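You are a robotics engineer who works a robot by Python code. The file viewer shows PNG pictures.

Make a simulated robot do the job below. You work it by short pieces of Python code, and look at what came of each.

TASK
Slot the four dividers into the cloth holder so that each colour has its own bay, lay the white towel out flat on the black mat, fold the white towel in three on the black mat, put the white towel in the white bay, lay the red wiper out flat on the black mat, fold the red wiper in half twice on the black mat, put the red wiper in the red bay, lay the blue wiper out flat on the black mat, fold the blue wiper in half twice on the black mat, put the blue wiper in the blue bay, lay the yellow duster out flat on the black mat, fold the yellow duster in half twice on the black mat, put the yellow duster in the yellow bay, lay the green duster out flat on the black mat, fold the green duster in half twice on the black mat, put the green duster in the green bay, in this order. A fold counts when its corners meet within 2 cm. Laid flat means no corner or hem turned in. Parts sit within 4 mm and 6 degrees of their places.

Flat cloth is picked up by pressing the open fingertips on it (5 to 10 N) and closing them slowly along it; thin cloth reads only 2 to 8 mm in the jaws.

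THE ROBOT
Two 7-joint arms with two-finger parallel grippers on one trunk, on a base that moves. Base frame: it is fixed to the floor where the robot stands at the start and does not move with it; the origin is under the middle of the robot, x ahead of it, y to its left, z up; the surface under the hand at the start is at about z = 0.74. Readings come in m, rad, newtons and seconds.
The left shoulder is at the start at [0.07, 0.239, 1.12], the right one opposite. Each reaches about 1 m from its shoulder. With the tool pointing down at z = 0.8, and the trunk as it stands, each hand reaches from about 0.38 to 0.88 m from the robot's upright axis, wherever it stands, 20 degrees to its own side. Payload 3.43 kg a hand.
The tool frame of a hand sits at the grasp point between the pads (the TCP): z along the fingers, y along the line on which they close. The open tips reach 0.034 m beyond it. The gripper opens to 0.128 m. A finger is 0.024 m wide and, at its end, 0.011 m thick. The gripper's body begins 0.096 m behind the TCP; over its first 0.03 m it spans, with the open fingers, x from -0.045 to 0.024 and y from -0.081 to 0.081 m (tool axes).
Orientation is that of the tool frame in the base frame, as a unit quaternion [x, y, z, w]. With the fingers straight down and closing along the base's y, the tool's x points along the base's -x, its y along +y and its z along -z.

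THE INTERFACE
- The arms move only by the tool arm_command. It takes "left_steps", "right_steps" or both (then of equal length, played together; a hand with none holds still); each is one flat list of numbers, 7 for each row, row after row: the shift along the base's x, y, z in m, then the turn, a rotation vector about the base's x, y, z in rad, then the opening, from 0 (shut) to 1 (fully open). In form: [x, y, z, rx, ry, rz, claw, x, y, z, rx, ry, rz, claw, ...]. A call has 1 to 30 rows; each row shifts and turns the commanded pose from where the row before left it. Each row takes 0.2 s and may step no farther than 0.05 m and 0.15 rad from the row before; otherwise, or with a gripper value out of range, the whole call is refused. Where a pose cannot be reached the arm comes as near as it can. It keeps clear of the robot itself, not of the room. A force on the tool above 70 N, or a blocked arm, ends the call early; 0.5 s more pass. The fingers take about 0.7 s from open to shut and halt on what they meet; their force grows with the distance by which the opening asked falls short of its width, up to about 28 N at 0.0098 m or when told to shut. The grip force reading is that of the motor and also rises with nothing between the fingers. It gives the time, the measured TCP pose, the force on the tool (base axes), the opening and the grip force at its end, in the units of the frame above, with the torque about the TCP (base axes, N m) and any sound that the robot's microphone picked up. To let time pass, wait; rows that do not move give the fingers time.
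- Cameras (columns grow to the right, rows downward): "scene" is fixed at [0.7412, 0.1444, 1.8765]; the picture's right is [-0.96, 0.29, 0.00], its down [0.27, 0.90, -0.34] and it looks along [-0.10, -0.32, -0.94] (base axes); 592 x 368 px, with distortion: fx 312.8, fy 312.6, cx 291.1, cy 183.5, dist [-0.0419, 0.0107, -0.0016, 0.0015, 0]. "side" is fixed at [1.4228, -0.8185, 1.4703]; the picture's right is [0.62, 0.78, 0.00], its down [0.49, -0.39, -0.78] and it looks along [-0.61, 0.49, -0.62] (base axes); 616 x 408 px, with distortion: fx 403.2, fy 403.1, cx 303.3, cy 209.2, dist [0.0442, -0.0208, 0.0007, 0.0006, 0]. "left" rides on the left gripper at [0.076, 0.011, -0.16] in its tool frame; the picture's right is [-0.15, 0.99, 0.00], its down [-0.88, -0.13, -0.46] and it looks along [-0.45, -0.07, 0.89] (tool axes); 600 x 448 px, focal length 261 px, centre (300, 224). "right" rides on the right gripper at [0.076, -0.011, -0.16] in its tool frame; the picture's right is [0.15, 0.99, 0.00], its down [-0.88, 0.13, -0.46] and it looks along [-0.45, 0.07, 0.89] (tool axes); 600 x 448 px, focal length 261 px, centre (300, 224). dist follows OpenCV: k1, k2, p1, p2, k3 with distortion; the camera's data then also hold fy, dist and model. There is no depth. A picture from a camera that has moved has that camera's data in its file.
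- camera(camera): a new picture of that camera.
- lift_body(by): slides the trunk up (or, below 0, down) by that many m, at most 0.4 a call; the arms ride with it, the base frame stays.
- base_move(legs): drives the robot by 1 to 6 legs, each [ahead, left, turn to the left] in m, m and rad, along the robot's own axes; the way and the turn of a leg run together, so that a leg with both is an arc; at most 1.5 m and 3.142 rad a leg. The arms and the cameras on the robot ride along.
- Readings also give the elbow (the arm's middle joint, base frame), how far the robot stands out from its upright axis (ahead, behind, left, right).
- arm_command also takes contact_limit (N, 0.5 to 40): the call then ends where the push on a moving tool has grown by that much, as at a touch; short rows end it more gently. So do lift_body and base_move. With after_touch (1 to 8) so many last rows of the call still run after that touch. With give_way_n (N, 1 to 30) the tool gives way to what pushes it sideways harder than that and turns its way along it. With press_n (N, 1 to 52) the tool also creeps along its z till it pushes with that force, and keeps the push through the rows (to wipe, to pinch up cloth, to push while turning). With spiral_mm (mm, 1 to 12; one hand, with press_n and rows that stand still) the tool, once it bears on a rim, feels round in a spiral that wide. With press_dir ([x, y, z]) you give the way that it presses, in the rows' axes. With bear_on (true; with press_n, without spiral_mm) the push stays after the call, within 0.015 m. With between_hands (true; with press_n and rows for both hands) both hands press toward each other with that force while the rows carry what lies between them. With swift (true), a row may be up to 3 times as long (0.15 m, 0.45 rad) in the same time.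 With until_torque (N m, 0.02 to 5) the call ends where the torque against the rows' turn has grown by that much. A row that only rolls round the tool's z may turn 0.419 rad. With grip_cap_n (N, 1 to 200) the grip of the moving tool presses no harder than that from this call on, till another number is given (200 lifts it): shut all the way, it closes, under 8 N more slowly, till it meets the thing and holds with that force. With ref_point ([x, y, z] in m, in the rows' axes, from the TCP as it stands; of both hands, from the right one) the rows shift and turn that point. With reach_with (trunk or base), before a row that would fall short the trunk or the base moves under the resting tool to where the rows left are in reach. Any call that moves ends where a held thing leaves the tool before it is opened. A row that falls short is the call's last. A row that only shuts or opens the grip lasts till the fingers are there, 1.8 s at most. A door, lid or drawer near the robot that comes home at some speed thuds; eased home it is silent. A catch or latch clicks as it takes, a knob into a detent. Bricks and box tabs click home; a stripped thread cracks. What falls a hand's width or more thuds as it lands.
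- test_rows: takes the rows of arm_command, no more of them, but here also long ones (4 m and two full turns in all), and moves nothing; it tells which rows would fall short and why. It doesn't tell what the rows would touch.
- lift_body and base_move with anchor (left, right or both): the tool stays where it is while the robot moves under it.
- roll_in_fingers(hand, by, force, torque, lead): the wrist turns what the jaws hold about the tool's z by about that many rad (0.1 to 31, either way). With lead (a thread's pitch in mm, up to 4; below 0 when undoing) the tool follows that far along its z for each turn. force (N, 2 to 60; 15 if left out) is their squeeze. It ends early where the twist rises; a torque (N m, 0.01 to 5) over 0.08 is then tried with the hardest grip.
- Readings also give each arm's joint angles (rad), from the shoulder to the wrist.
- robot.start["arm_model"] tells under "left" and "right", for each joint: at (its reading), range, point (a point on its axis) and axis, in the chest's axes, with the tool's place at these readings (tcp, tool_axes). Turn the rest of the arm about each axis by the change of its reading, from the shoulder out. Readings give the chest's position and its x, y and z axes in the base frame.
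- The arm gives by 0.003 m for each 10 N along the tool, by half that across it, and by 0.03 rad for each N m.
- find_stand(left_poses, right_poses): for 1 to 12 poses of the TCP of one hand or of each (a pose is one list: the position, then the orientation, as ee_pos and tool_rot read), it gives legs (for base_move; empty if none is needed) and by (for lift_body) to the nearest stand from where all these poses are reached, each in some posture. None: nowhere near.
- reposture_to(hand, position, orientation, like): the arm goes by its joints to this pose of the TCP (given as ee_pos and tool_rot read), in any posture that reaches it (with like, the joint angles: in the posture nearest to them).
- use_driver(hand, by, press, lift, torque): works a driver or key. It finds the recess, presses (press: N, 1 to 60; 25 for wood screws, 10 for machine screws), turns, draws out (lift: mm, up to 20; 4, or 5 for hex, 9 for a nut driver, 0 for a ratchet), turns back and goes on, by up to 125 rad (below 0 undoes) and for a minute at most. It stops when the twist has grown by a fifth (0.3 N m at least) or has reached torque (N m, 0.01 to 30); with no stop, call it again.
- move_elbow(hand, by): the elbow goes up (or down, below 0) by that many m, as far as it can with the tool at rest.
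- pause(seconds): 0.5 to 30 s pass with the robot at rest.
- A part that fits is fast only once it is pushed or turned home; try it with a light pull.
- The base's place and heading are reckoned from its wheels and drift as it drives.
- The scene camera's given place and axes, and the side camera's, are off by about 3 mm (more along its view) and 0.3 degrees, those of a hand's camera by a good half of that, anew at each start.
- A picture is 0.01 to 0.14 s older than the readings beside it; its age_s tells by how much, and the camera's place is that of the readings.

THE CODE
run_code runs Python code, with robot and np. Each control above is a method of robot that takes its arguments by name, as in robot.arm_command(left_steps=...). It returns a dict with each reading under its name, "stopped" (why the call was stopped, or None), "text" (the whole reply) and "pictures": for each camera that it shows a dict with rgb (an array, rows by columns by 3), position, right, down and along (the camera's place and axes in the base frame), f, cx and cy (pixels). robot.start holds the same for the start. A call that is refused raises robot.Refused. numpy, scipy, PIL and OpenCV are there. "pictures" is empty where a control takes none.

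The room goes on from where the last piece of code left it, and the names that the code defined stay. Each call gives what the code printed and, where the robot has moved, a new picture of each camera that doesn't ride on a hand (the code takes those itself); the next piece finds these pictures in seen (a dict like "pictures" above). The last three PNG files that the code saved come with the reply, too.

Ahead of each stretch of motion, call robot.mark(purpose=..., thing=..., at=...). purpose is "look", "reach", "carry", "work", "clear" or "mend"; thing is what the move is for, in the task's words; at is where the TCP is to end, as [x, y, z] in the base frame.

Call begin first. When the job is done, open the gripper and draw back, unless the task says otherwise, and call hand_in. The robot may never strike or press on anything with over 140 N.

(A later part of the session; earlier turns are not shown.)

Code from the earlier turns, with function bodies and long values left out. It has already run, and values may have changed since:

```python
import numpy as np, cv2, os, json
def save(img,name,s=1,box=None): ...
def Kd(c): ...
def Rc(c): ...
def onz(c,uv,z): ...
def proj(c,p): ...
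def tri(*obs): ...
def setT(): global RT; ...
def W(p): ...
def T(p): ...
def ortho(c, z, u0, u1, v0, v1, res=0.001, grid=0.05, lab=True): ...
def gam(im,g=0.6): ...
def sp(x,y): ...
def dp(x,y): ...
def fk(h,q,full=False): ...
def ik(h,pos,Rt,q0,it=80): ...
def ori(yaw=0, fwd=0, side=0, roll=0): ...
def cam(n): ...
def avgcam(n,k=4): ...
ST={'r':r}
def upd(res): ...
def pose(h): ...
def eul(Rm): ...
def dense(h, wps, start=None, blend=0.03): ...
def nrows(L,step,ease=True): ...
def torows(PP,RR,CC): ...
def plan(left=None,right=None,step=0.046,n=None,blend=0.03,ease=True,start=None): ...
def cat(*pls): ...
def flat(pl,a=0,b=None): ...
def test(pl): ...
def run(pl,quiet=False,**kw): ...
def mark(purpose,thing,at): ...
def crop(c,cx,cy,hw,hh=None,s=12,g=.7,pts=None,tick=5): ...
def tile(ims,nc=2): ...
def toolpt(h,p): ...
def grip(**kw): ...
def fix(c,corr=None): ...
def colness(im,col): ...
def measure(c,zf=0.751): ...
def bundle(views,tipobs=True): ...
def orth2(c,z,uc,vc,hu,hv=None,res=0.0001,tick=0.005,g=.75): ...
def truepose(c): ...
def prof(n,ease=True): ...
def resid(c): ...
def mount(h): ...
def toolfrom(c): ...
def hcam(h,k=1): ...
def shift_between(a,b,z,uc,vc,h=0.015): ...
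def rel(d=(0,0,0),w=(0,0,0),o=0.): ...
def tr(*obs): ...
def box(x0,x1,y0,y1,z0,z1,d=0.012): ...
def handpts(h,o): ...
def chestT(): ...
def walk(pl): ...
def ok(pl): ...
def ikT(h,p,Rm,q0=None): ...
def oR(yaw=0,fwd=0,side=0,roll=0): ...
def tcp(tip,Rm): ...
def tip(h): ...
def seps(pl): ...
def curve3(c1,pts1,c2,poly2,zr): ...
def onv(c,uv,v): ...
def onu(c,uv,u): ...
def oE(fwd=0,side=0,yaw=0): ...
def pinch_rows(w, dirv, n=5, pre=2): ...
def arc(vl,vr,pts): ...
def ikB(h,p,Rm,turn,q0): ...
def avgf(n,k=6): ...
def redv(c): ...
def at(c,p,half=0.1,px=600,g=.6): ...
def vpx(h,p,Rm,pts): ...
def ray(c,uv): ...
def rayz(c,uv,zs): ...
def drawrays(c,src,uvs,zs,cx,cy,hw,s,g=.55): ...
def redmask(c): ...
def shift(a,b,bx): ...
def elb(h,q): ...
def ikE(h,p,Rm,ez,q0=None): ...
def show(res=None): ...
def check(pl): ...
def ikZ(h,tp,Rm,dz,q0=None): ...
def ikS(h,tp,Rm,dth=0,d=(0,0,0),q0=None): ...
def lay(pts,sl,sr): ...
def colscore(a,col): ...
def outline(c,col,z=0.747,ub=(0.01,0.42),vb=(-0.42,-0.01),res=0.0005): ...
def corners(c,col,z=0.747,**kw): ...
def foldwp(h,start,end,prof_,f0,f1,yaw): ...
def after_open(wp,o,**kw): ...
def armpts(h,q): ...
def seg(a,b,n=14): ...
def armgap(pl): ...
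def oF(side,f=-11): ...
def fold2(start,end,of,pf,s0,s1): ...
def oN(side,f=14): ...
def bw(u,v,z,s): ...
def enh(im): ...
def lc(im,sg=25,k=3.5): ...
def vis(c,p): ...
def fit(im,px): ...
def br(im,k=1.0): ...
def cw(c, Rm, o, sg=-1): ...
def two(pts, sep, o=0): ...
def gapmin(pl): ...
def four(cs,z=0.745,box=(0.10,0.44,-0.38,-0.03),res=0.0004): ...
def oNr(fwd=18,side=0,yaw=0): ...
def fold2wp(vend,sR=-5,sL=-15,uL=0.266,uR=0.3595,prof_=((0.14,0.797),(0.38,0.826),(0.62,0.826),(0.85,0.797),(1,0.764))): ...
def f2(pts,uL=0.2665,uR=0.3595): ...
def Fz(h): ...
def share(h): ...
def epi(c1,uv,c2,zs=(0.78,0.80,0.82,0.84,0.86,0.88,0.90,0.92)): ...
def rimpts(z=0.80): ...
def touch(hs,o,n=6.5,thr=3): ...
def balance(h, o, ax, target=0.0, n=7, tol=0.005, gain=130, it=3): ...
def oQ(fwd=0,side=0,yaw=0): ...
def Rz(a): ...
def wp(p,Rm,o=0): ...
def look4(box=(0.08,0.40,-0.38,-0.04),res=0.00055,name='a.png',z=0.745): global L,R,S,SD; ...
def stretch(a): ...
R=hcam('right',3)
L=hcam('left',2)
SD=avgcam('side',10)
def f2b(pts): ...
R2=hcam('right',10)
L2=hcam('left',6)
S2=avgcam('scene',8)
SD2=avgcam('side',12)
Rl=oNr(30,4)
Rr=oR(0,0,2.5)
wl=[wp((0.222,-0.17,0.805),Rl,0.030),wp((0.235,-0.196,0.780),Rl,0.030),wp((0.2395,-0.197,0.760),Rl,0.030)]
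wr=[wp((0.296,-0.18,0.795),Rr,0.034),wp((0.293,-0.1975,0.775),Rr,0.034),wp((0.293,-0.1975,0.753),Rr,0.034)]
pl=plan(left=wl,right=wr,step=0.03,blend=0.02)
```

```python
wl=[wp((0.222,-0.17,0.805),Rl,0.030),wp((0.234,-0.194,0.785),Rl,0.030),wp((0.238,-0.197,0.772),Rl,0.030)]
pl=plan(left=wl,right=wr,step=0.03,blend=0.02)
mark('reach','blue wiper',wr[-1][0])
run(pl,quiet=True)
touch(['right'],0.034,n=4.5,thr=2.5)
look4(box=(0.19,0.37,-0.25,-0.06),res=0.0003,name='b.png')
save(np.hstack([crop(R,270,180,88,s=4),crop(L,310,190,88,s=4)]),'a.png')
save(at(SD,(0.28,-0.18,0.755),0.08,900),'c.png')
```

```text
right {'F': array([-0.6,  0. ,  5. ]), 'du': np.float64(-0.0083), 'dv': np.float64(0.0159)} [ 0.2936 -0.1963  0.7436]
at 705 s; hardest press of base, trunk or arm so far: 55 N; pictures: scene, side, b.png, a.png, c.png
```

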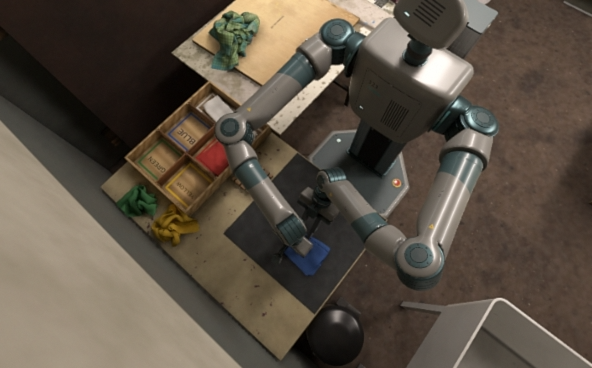

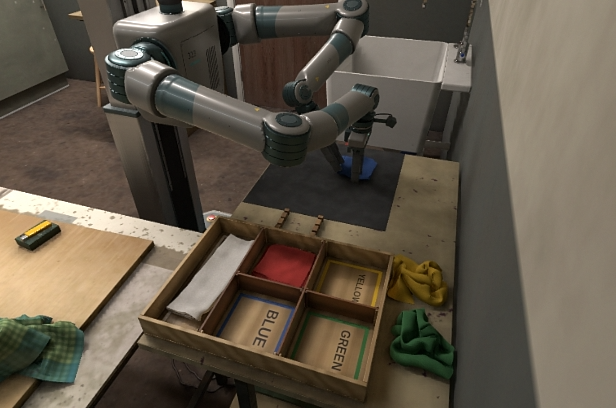

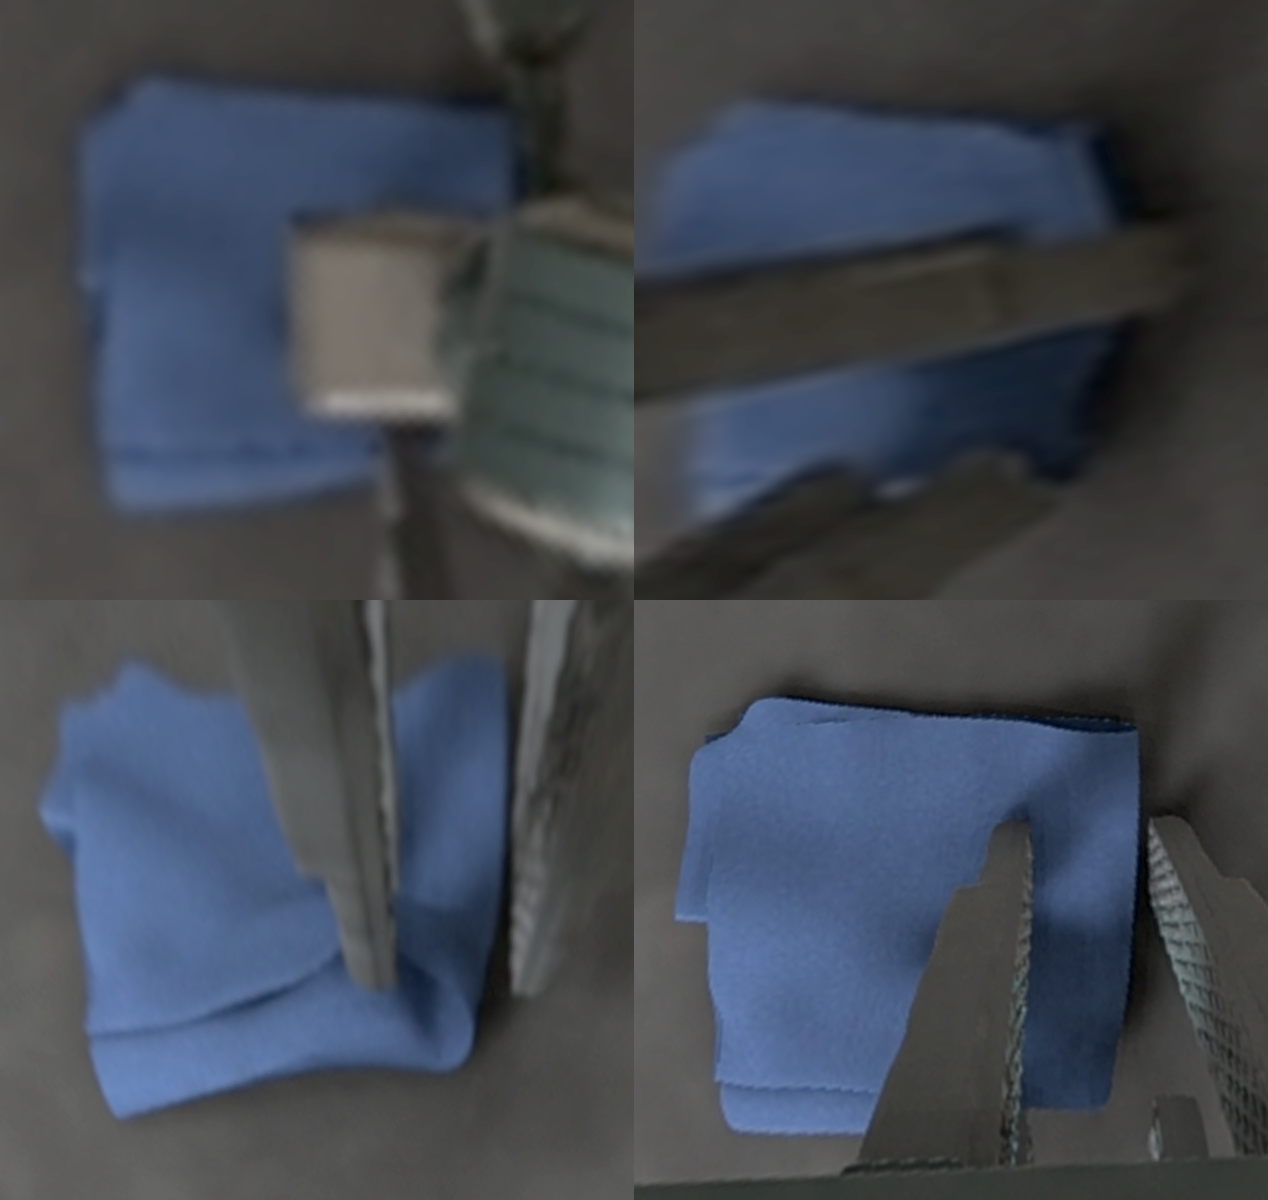

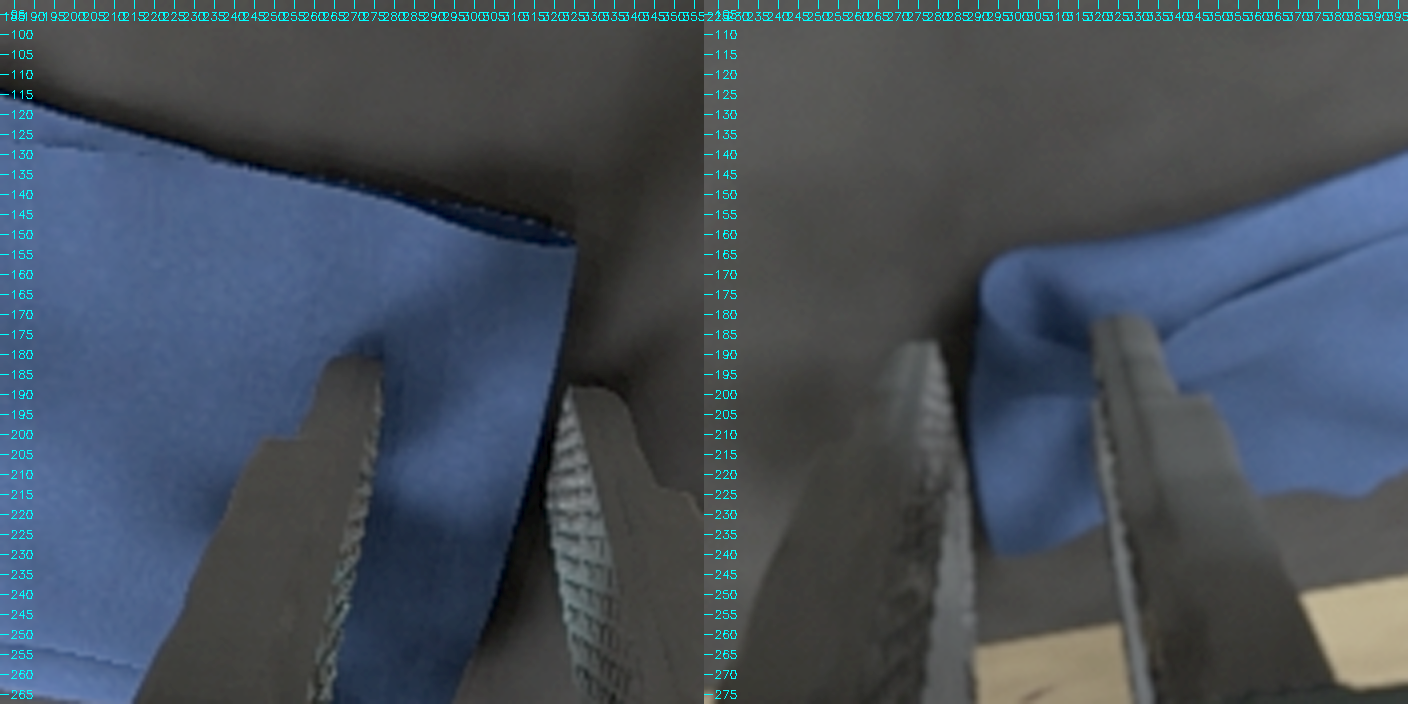

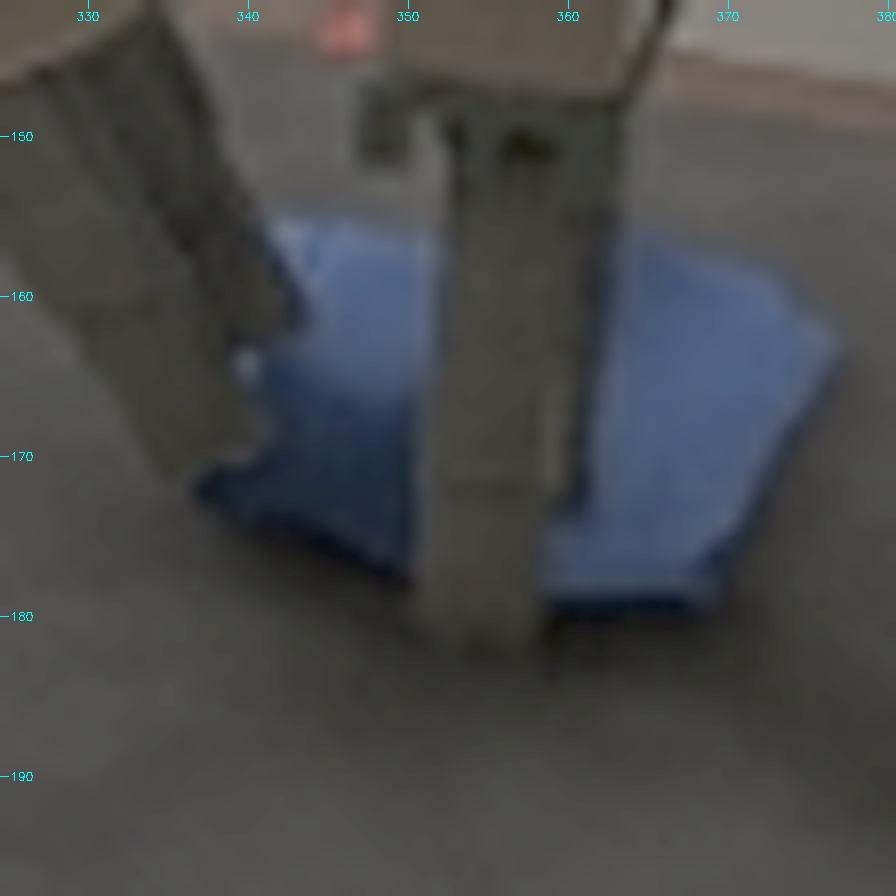

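```python
wl=[wp((0.2395,-0.194,0.756),Rl,0.030)]
pl=plan(left=wl,n=3); print(ok(pl))
mark('work','blue wiper',wl[-1][0])
run(pl,quiet=True)
touch(['left'],0.030,n=5)
run({'left':pinch_rows(0.030,(0,1,0),n=5,pre=0)},quiet=True,press_n=5,press_dir=[0,0,-1])
print(ST['r']['left_opening'],tip('left'),share('left'),share('right'))
look4(box=(0.19,0.37,-0.25,-0.06),res=0.0003,name='b.png')
save(np.hstack([crop(R,290,200,66,s=5),crop(L,300,195,66,s=5)]),'a.png')
save(at(SD,(0.28,-0.18,0.755),0.08,900),'c.png')
```

```text
hands apart (0.032, 3) max u {'left': 0.251, 'right': 0.394} body z {'left': 0.848, 'right': 0.869} finger z {'left': 0.748, 'right': 0.742}
 | left elbow z>=1.13 margin (0.33, 4) q [ 1.67  0.25 -2.04  2.16  0.93 -1.44  2.08]
rows 3 | every row is in reach
True
left {'F': array([-0.3, -0.5,  5.3]), 'du': np.float64(-0.0115), 'dv': np.float64(0.0026)} [ 0.2398 -0.1966  0.7494]
0.007 [ 0.2398 -0.1854  0.7486] {'F': array([ 1. , -3.7,  5.1]), 'du': np.float64(-0.0063), 'dv': np.float64(0.0125)} {'F': array([0.2, 0.9, 4. ]), 'du': np.float64(-0.0035), 'dv': np.float64(0.0155)}
at 715 s; hardest press of base, trunk or arm so far: 55 N; pictures: scene, side, b.png, a.png, c.png
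```

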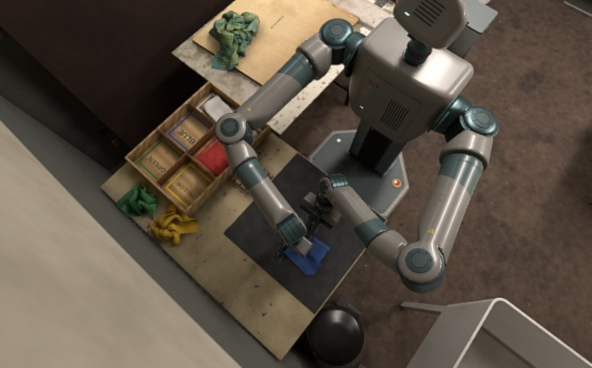

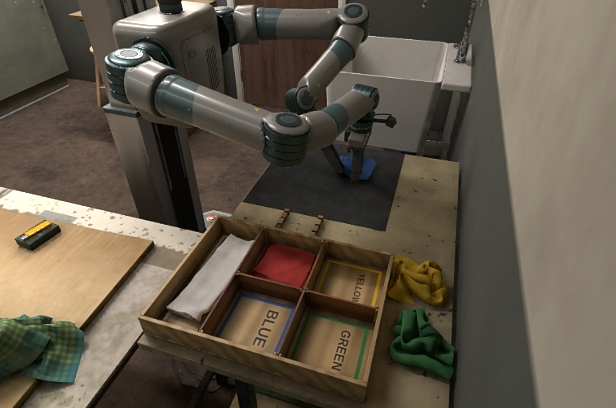

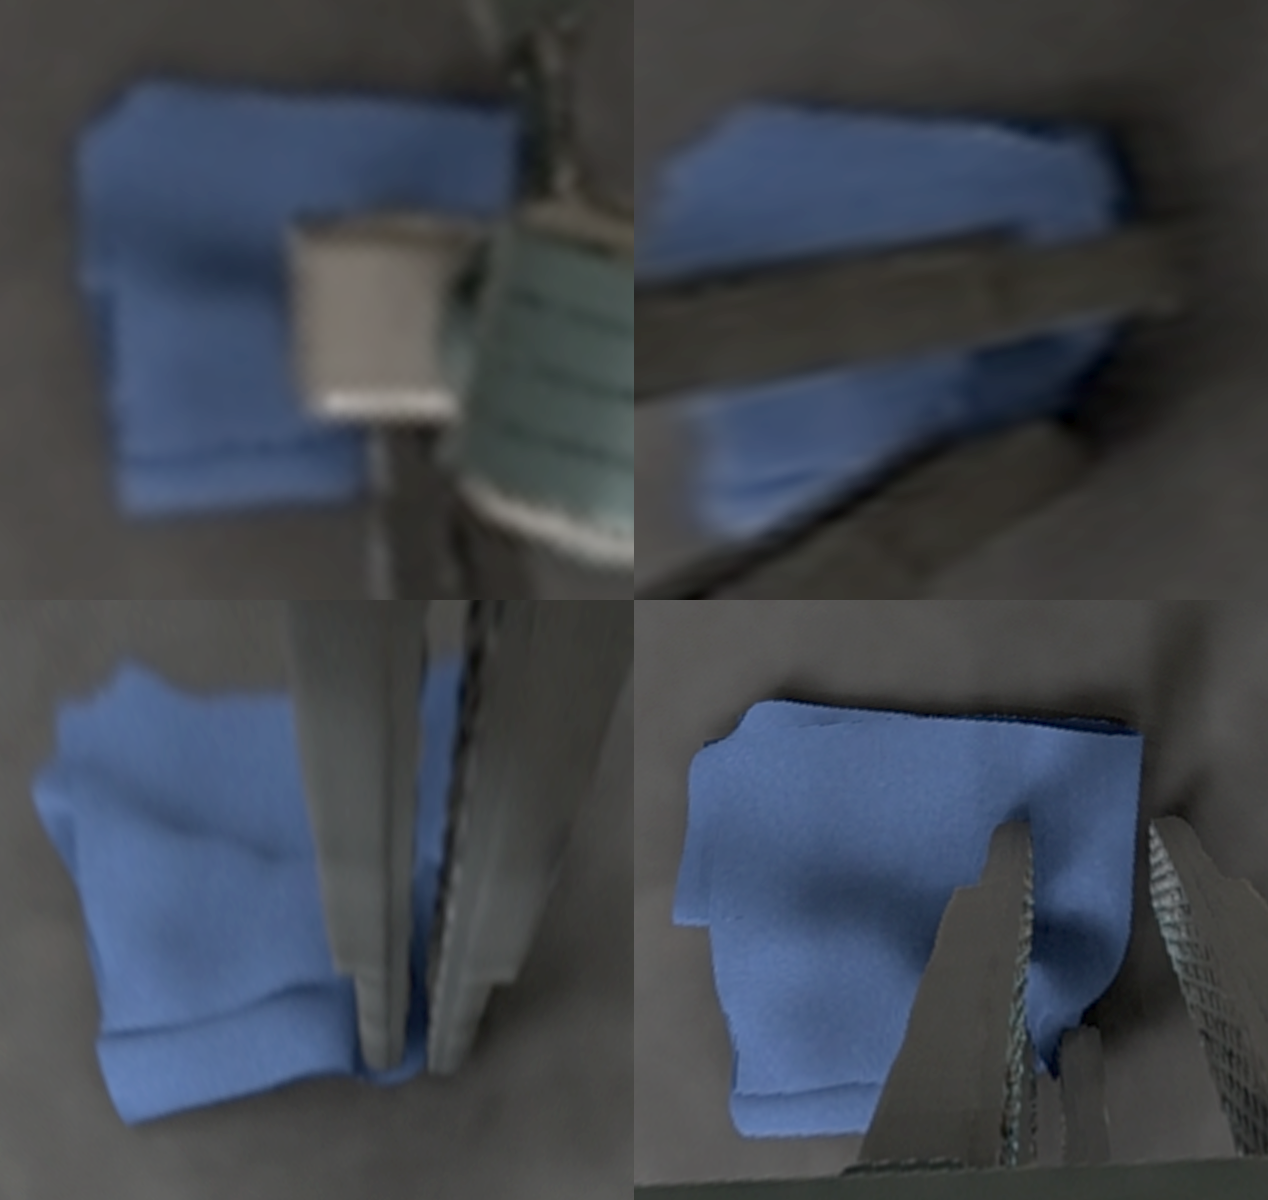

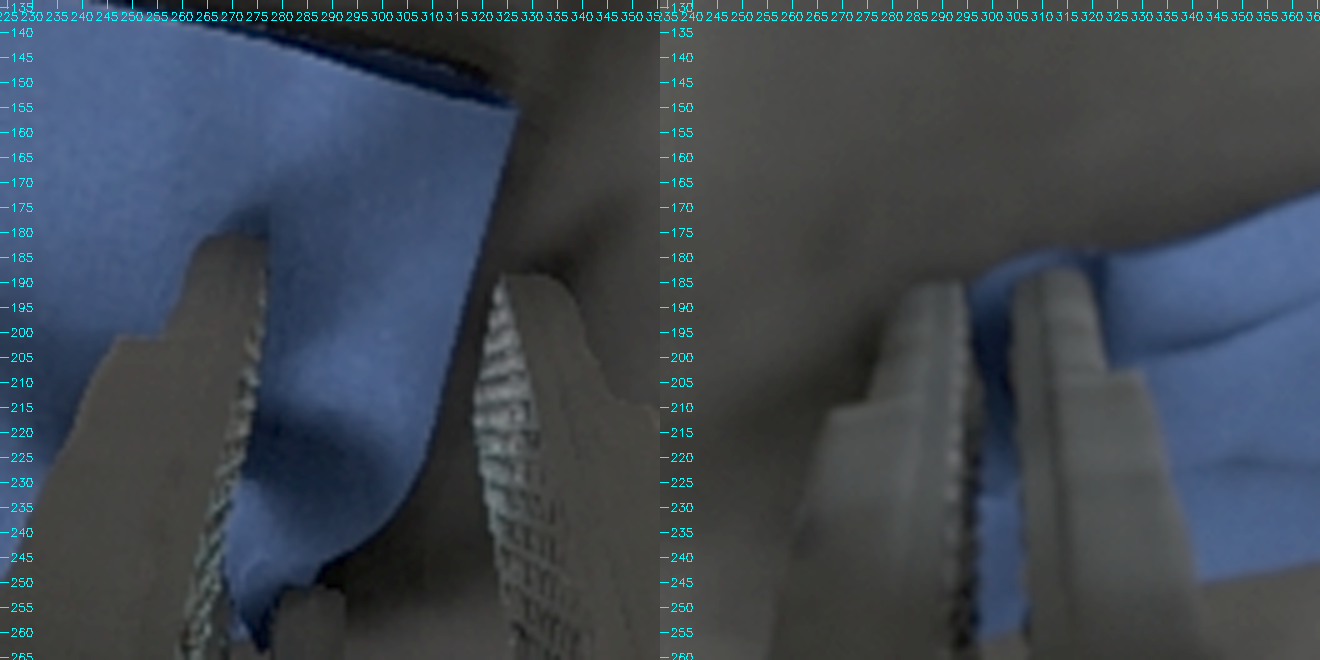

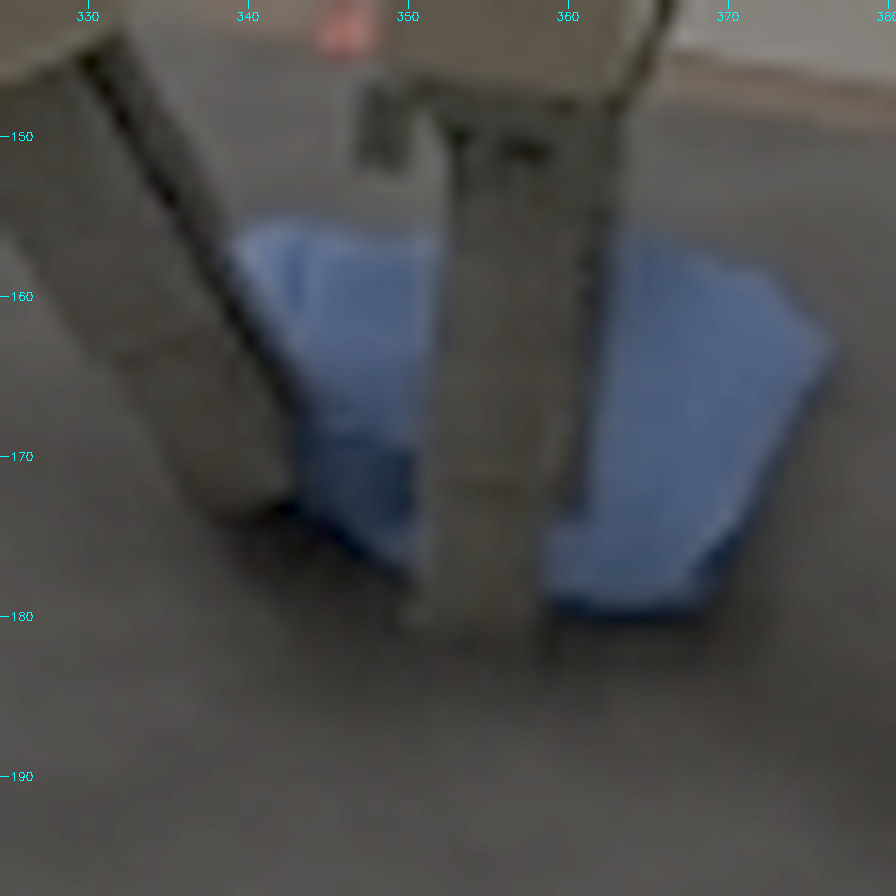

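```python
mark('work','blue wiper',pose('left')[0]+[0.002,0.020,0.022])
pl={'left':[rel((0,0.001,0.004)),rel((0.001,0.004,0.007)),rel((0.001,0.007,0.006)),rel((0,0.005,0.004)),rel((0,0.003,0.001))]}
print(ok(pl))
run(pl,quiet=True)
print(ST['r']['left_opening'],tip('left'),share('left')['F'],share('right'))
look4(box=(0.19,0.37,-0.25,-0.06),res=0.0003,name='b.png')
save(np.hstack([crop(R,290,200,66,s=5),crop(L,300,195,66,s=5)]),'a.png')
save(at(SD,(0.28,-0.18,0.755),0.08,900),'c.png')
```

```text
hands apart (0.029, 4) max u {'left': 0.253, 'right': 0.394} body z {'left': 0.841, 'right': 0.869} finger z {'left': 0.742, 'right': 0.742}
 | left elbow z>=1.12 margin (0.29, 4) q [ 1.7   0.34 -2.04  2.22  0.92 -1.43  2.05]
rows 5 | every row is in reach
True
0.0018 [ 0.2431 -0.1618  0.7682] [-0.  -1.9 -3.4] {'F': array([-0.3,  2.7,  6.3]), 'du': np.float64(-0.019), 'dv': np.float64(0.018)}
at 717 s; hardest press of base, trunk or arm so far: 55 N; pictures: scene, side, b.png, a.png, c.png
```

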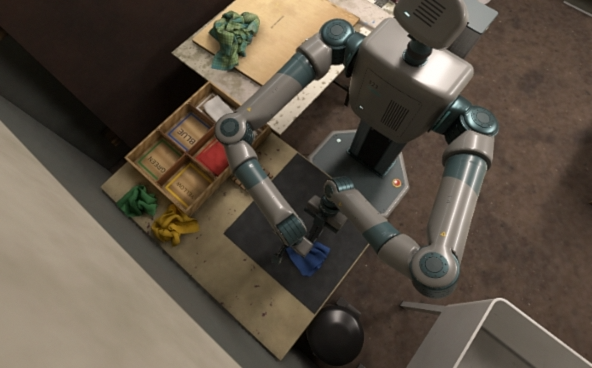

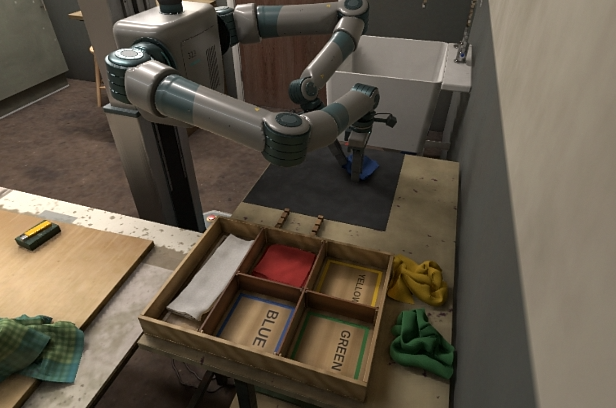

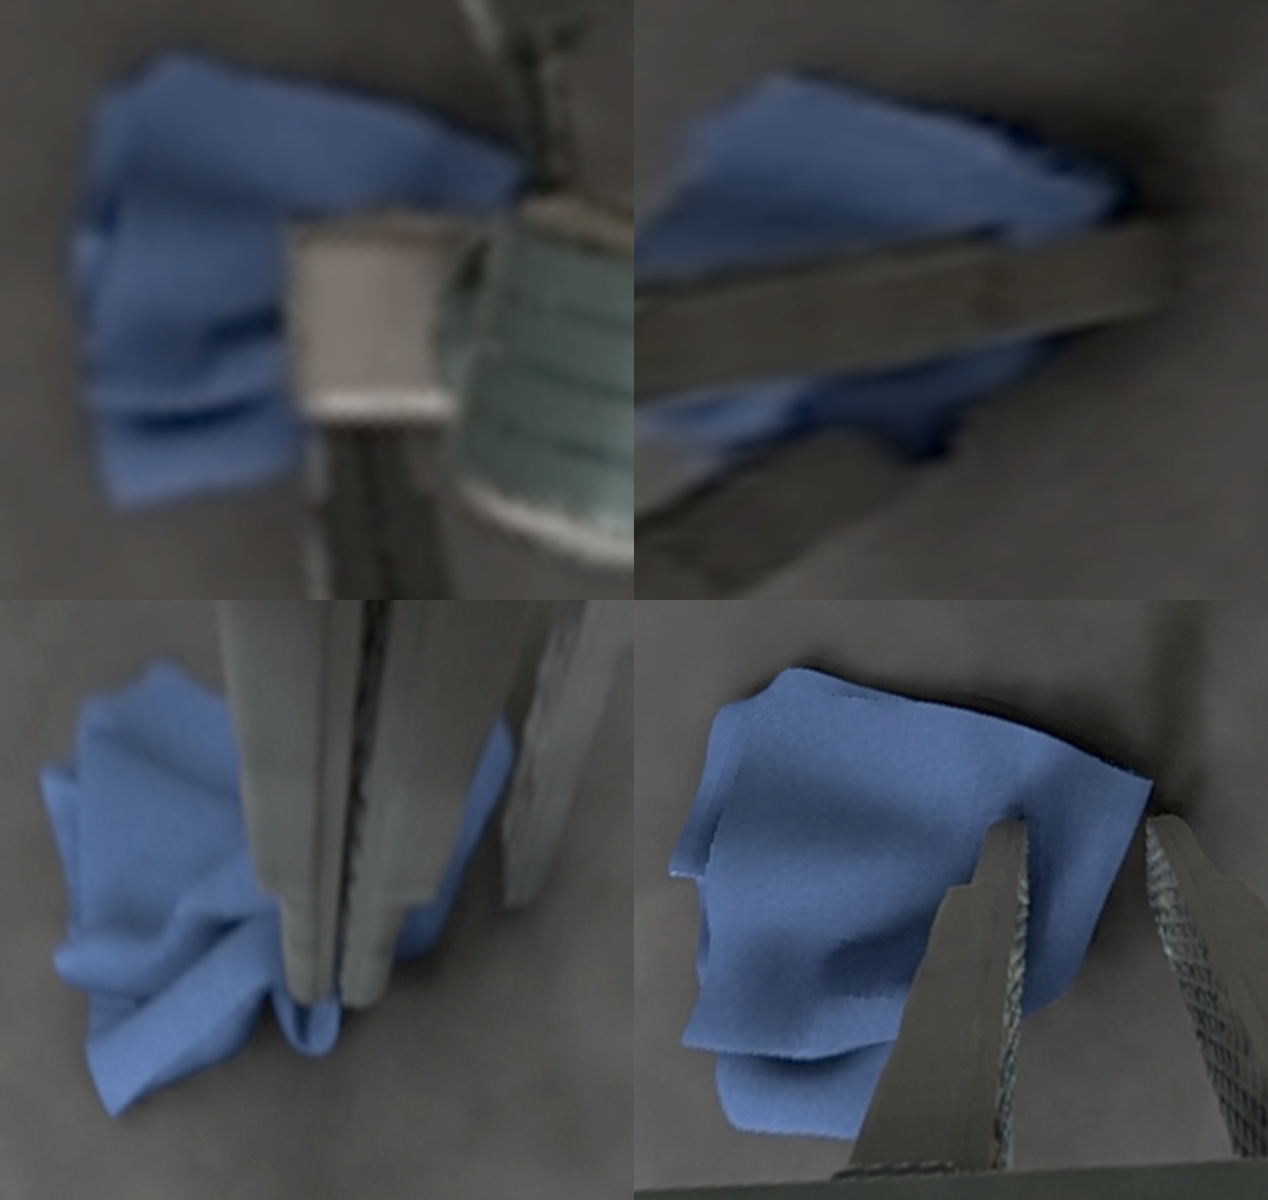

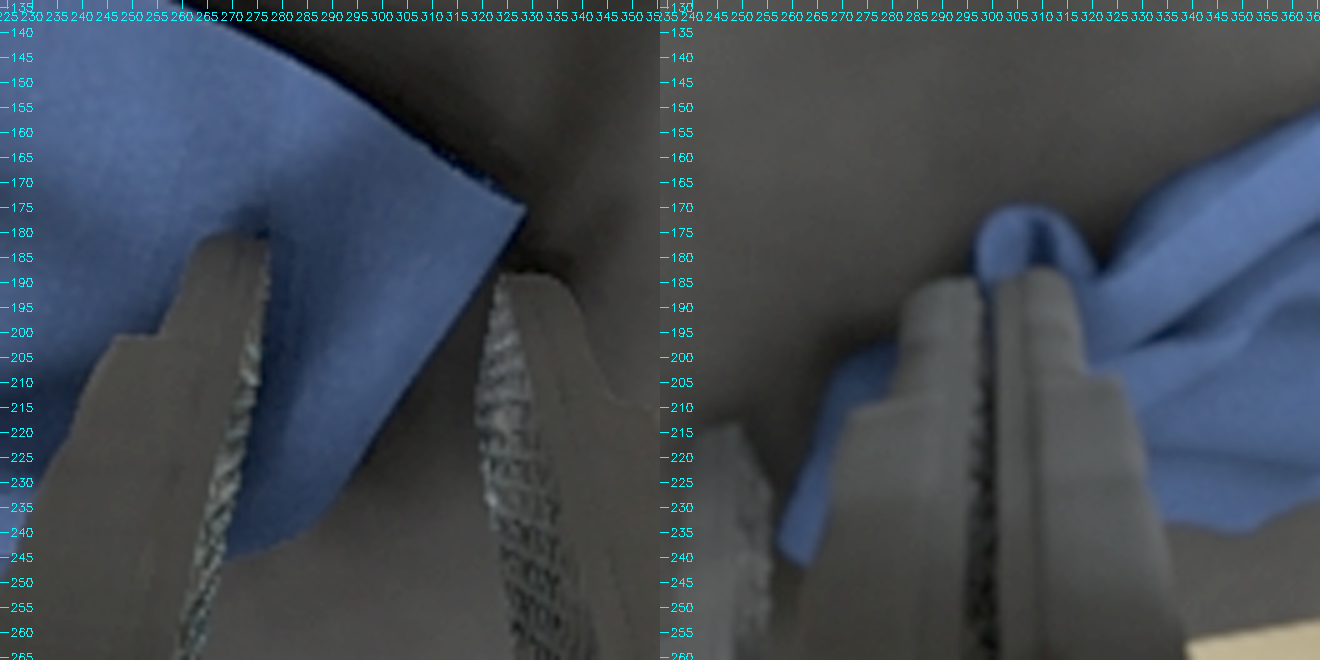

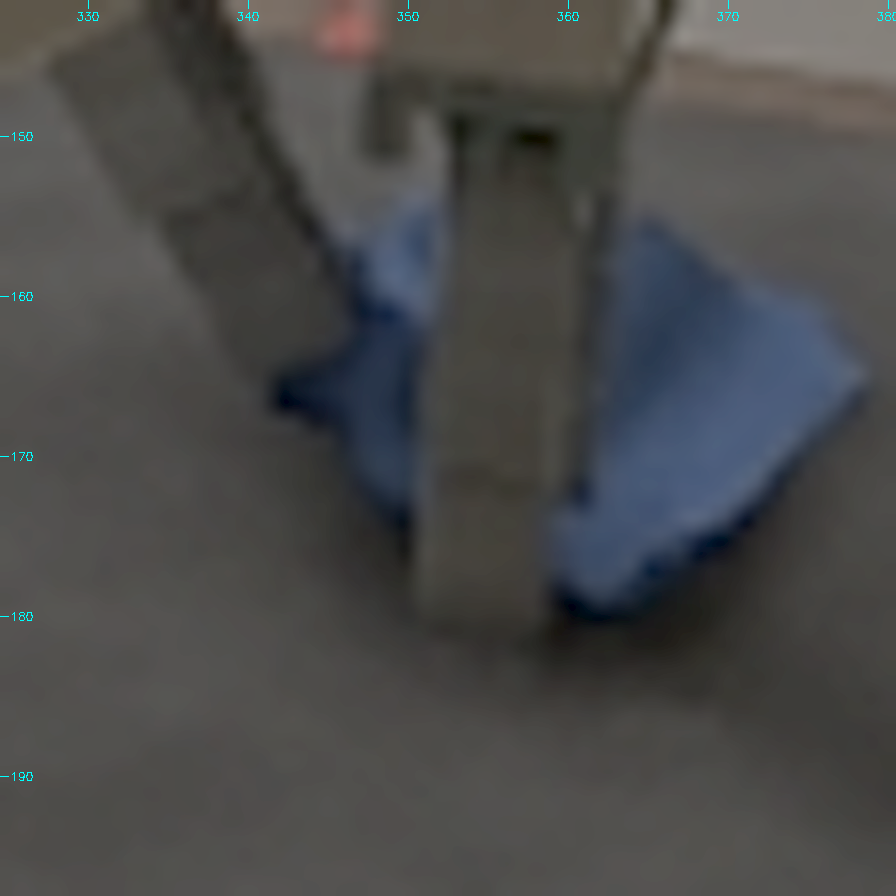

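```python
mark('work','blue wiper',pose('right')[0]+[0,0.014,0])
run({'right':pinch_rows(0.034,(0,1,0),n=6,pre=0)},quiet=True,press_n=5,press_dir=[0,0,-1])
print(ST['r']['left_opening'],ST['r']['right_opening'],tip('right'),share('left')['F'],share('right'))
look4(box=(0.19,0.37,-0.25,-0.06),res=0.0003,name='b.png')
save(np.hstack([crop(R,290,190,66,s=5),crop(L,300,195,66,s=5)]),'a.png')
save(at(SD,(0.28,-0.18,0.755),0.08,900),'c.png')
```

```text
0.0018 0.005 [ 0.2937 -0.1824  0.7456] [ 0.6 -0.4 -2.2] {'F': array([-0.4, -1. ,  5.8]), 'du': np.float64(-0.0058), 'dv': np.float64(0.0039)}
at 723 s; hardest press of base, trunk or arm so far: 55 N; pictures: scene, side, b.png, a.png, c.png
```

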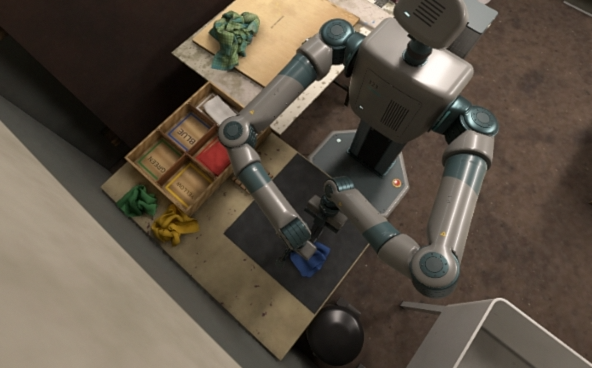

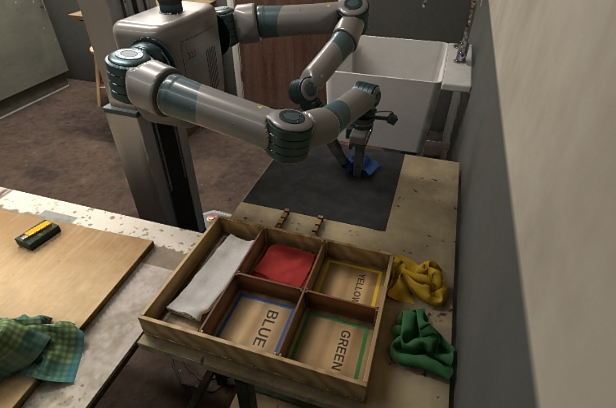

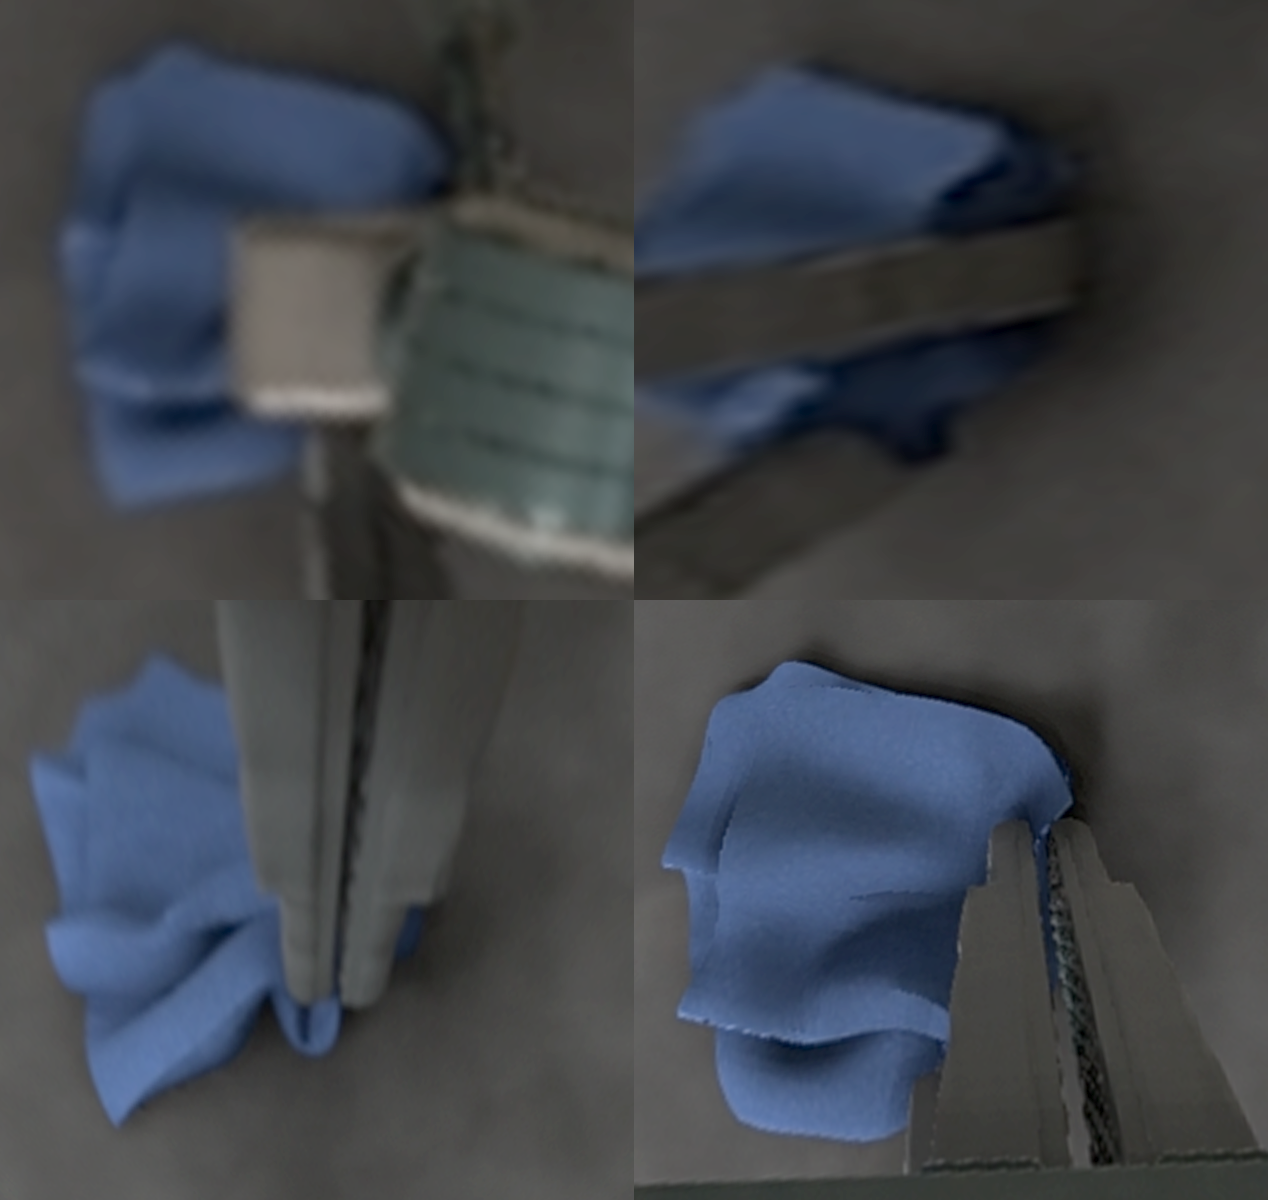

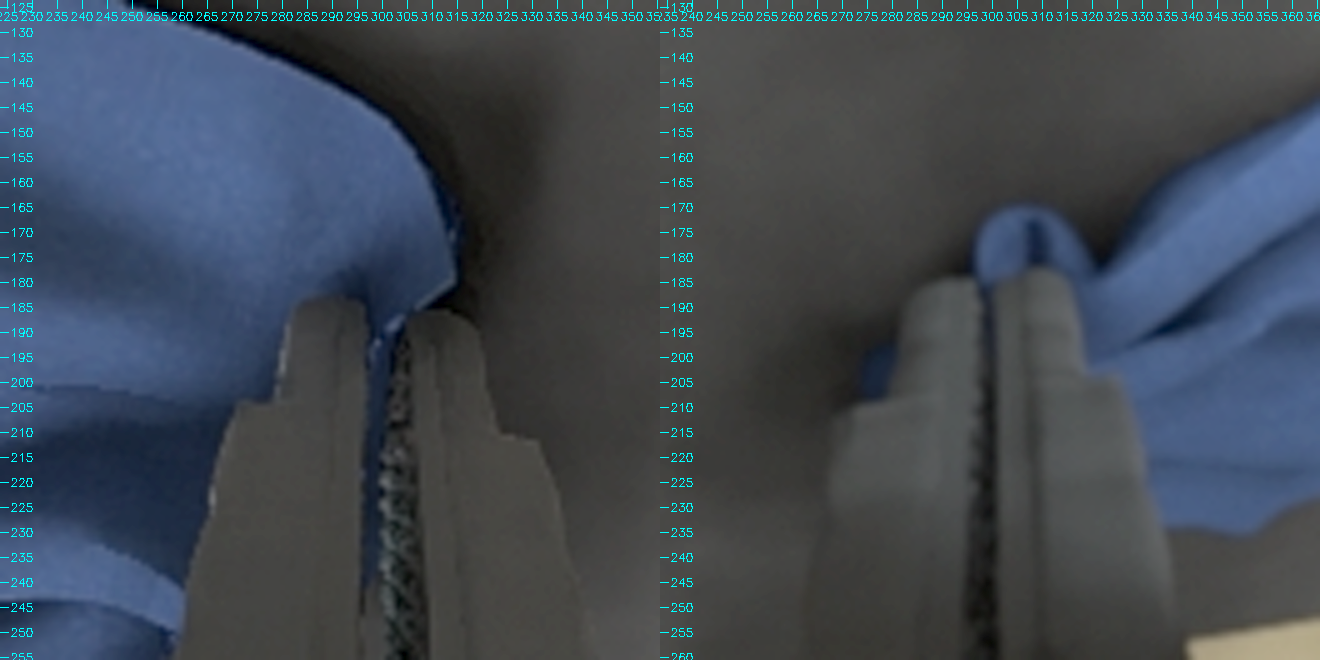

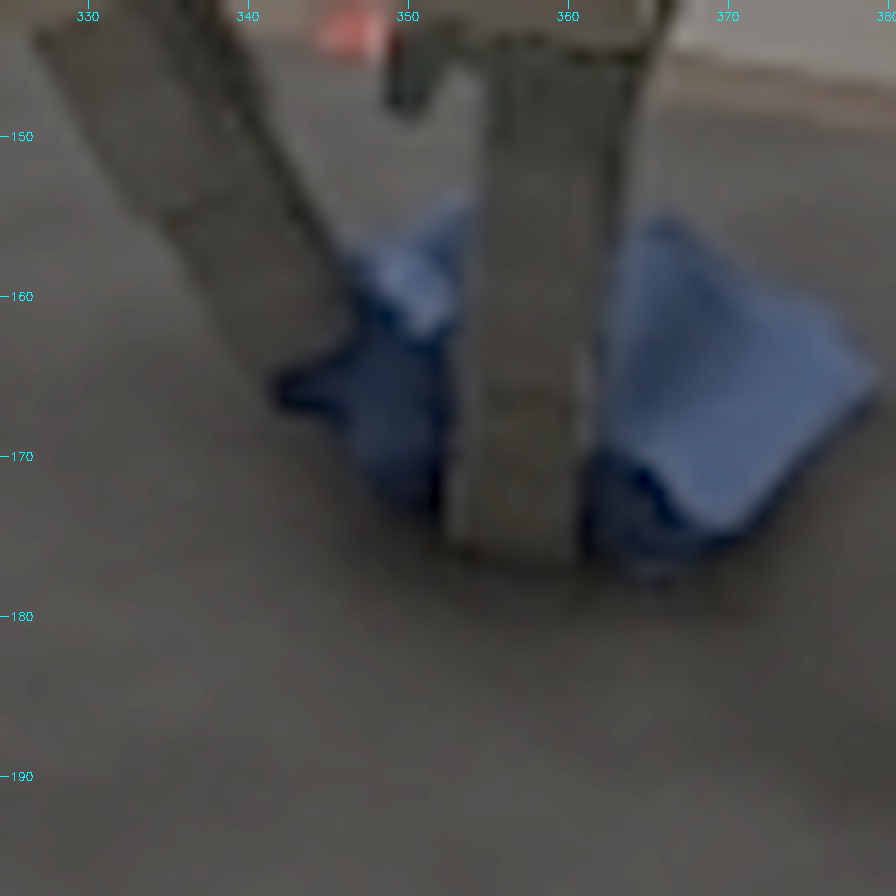

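```python
mark('carry','blue wiper',pose('right')[0]+[0,0,0.016])
pl={'left':[rel((-0.001,-0.004,0.0)),rel((-0.001,-0.007,0.0)),rel((-0.001,-0.006,0.001)),rel((0,-0.002,0.002))],
    'right':[rel((0,0,0.003)),rel((0,0,0.005)),rel((0,0,0.005)),rel((0,0,0.003))]}
run(pl,quiet=True)
print(ST['r']['left_opening'],ST['r']['right_opening'],tip('left'),tip('right'),share('left')['F'],share('right')['F'])
look4(box=(0.19,0.37,-0.25,-0.06),res=0.0003,name='b.png')
save(np.hstack([crop(R,290,190,66,s=5),crop(L,300,195,66,s=5)]),'a.png')
save(at(SD,(0.28,-0.18,0.755),0.08,900),'c.png')
```

```text
0.0018 0.0027 [ 0.2404 -0.1802  0.7726] [ 0.2939 -0.1823  0.7596] [-0.7  0.4 -0.1] [ 0.2 -0.7 -1.3]
at 724 s; hardest press of base, trunk or arm so far: 55 N; pictures: scene, side, b.png, a.png, c.png
```

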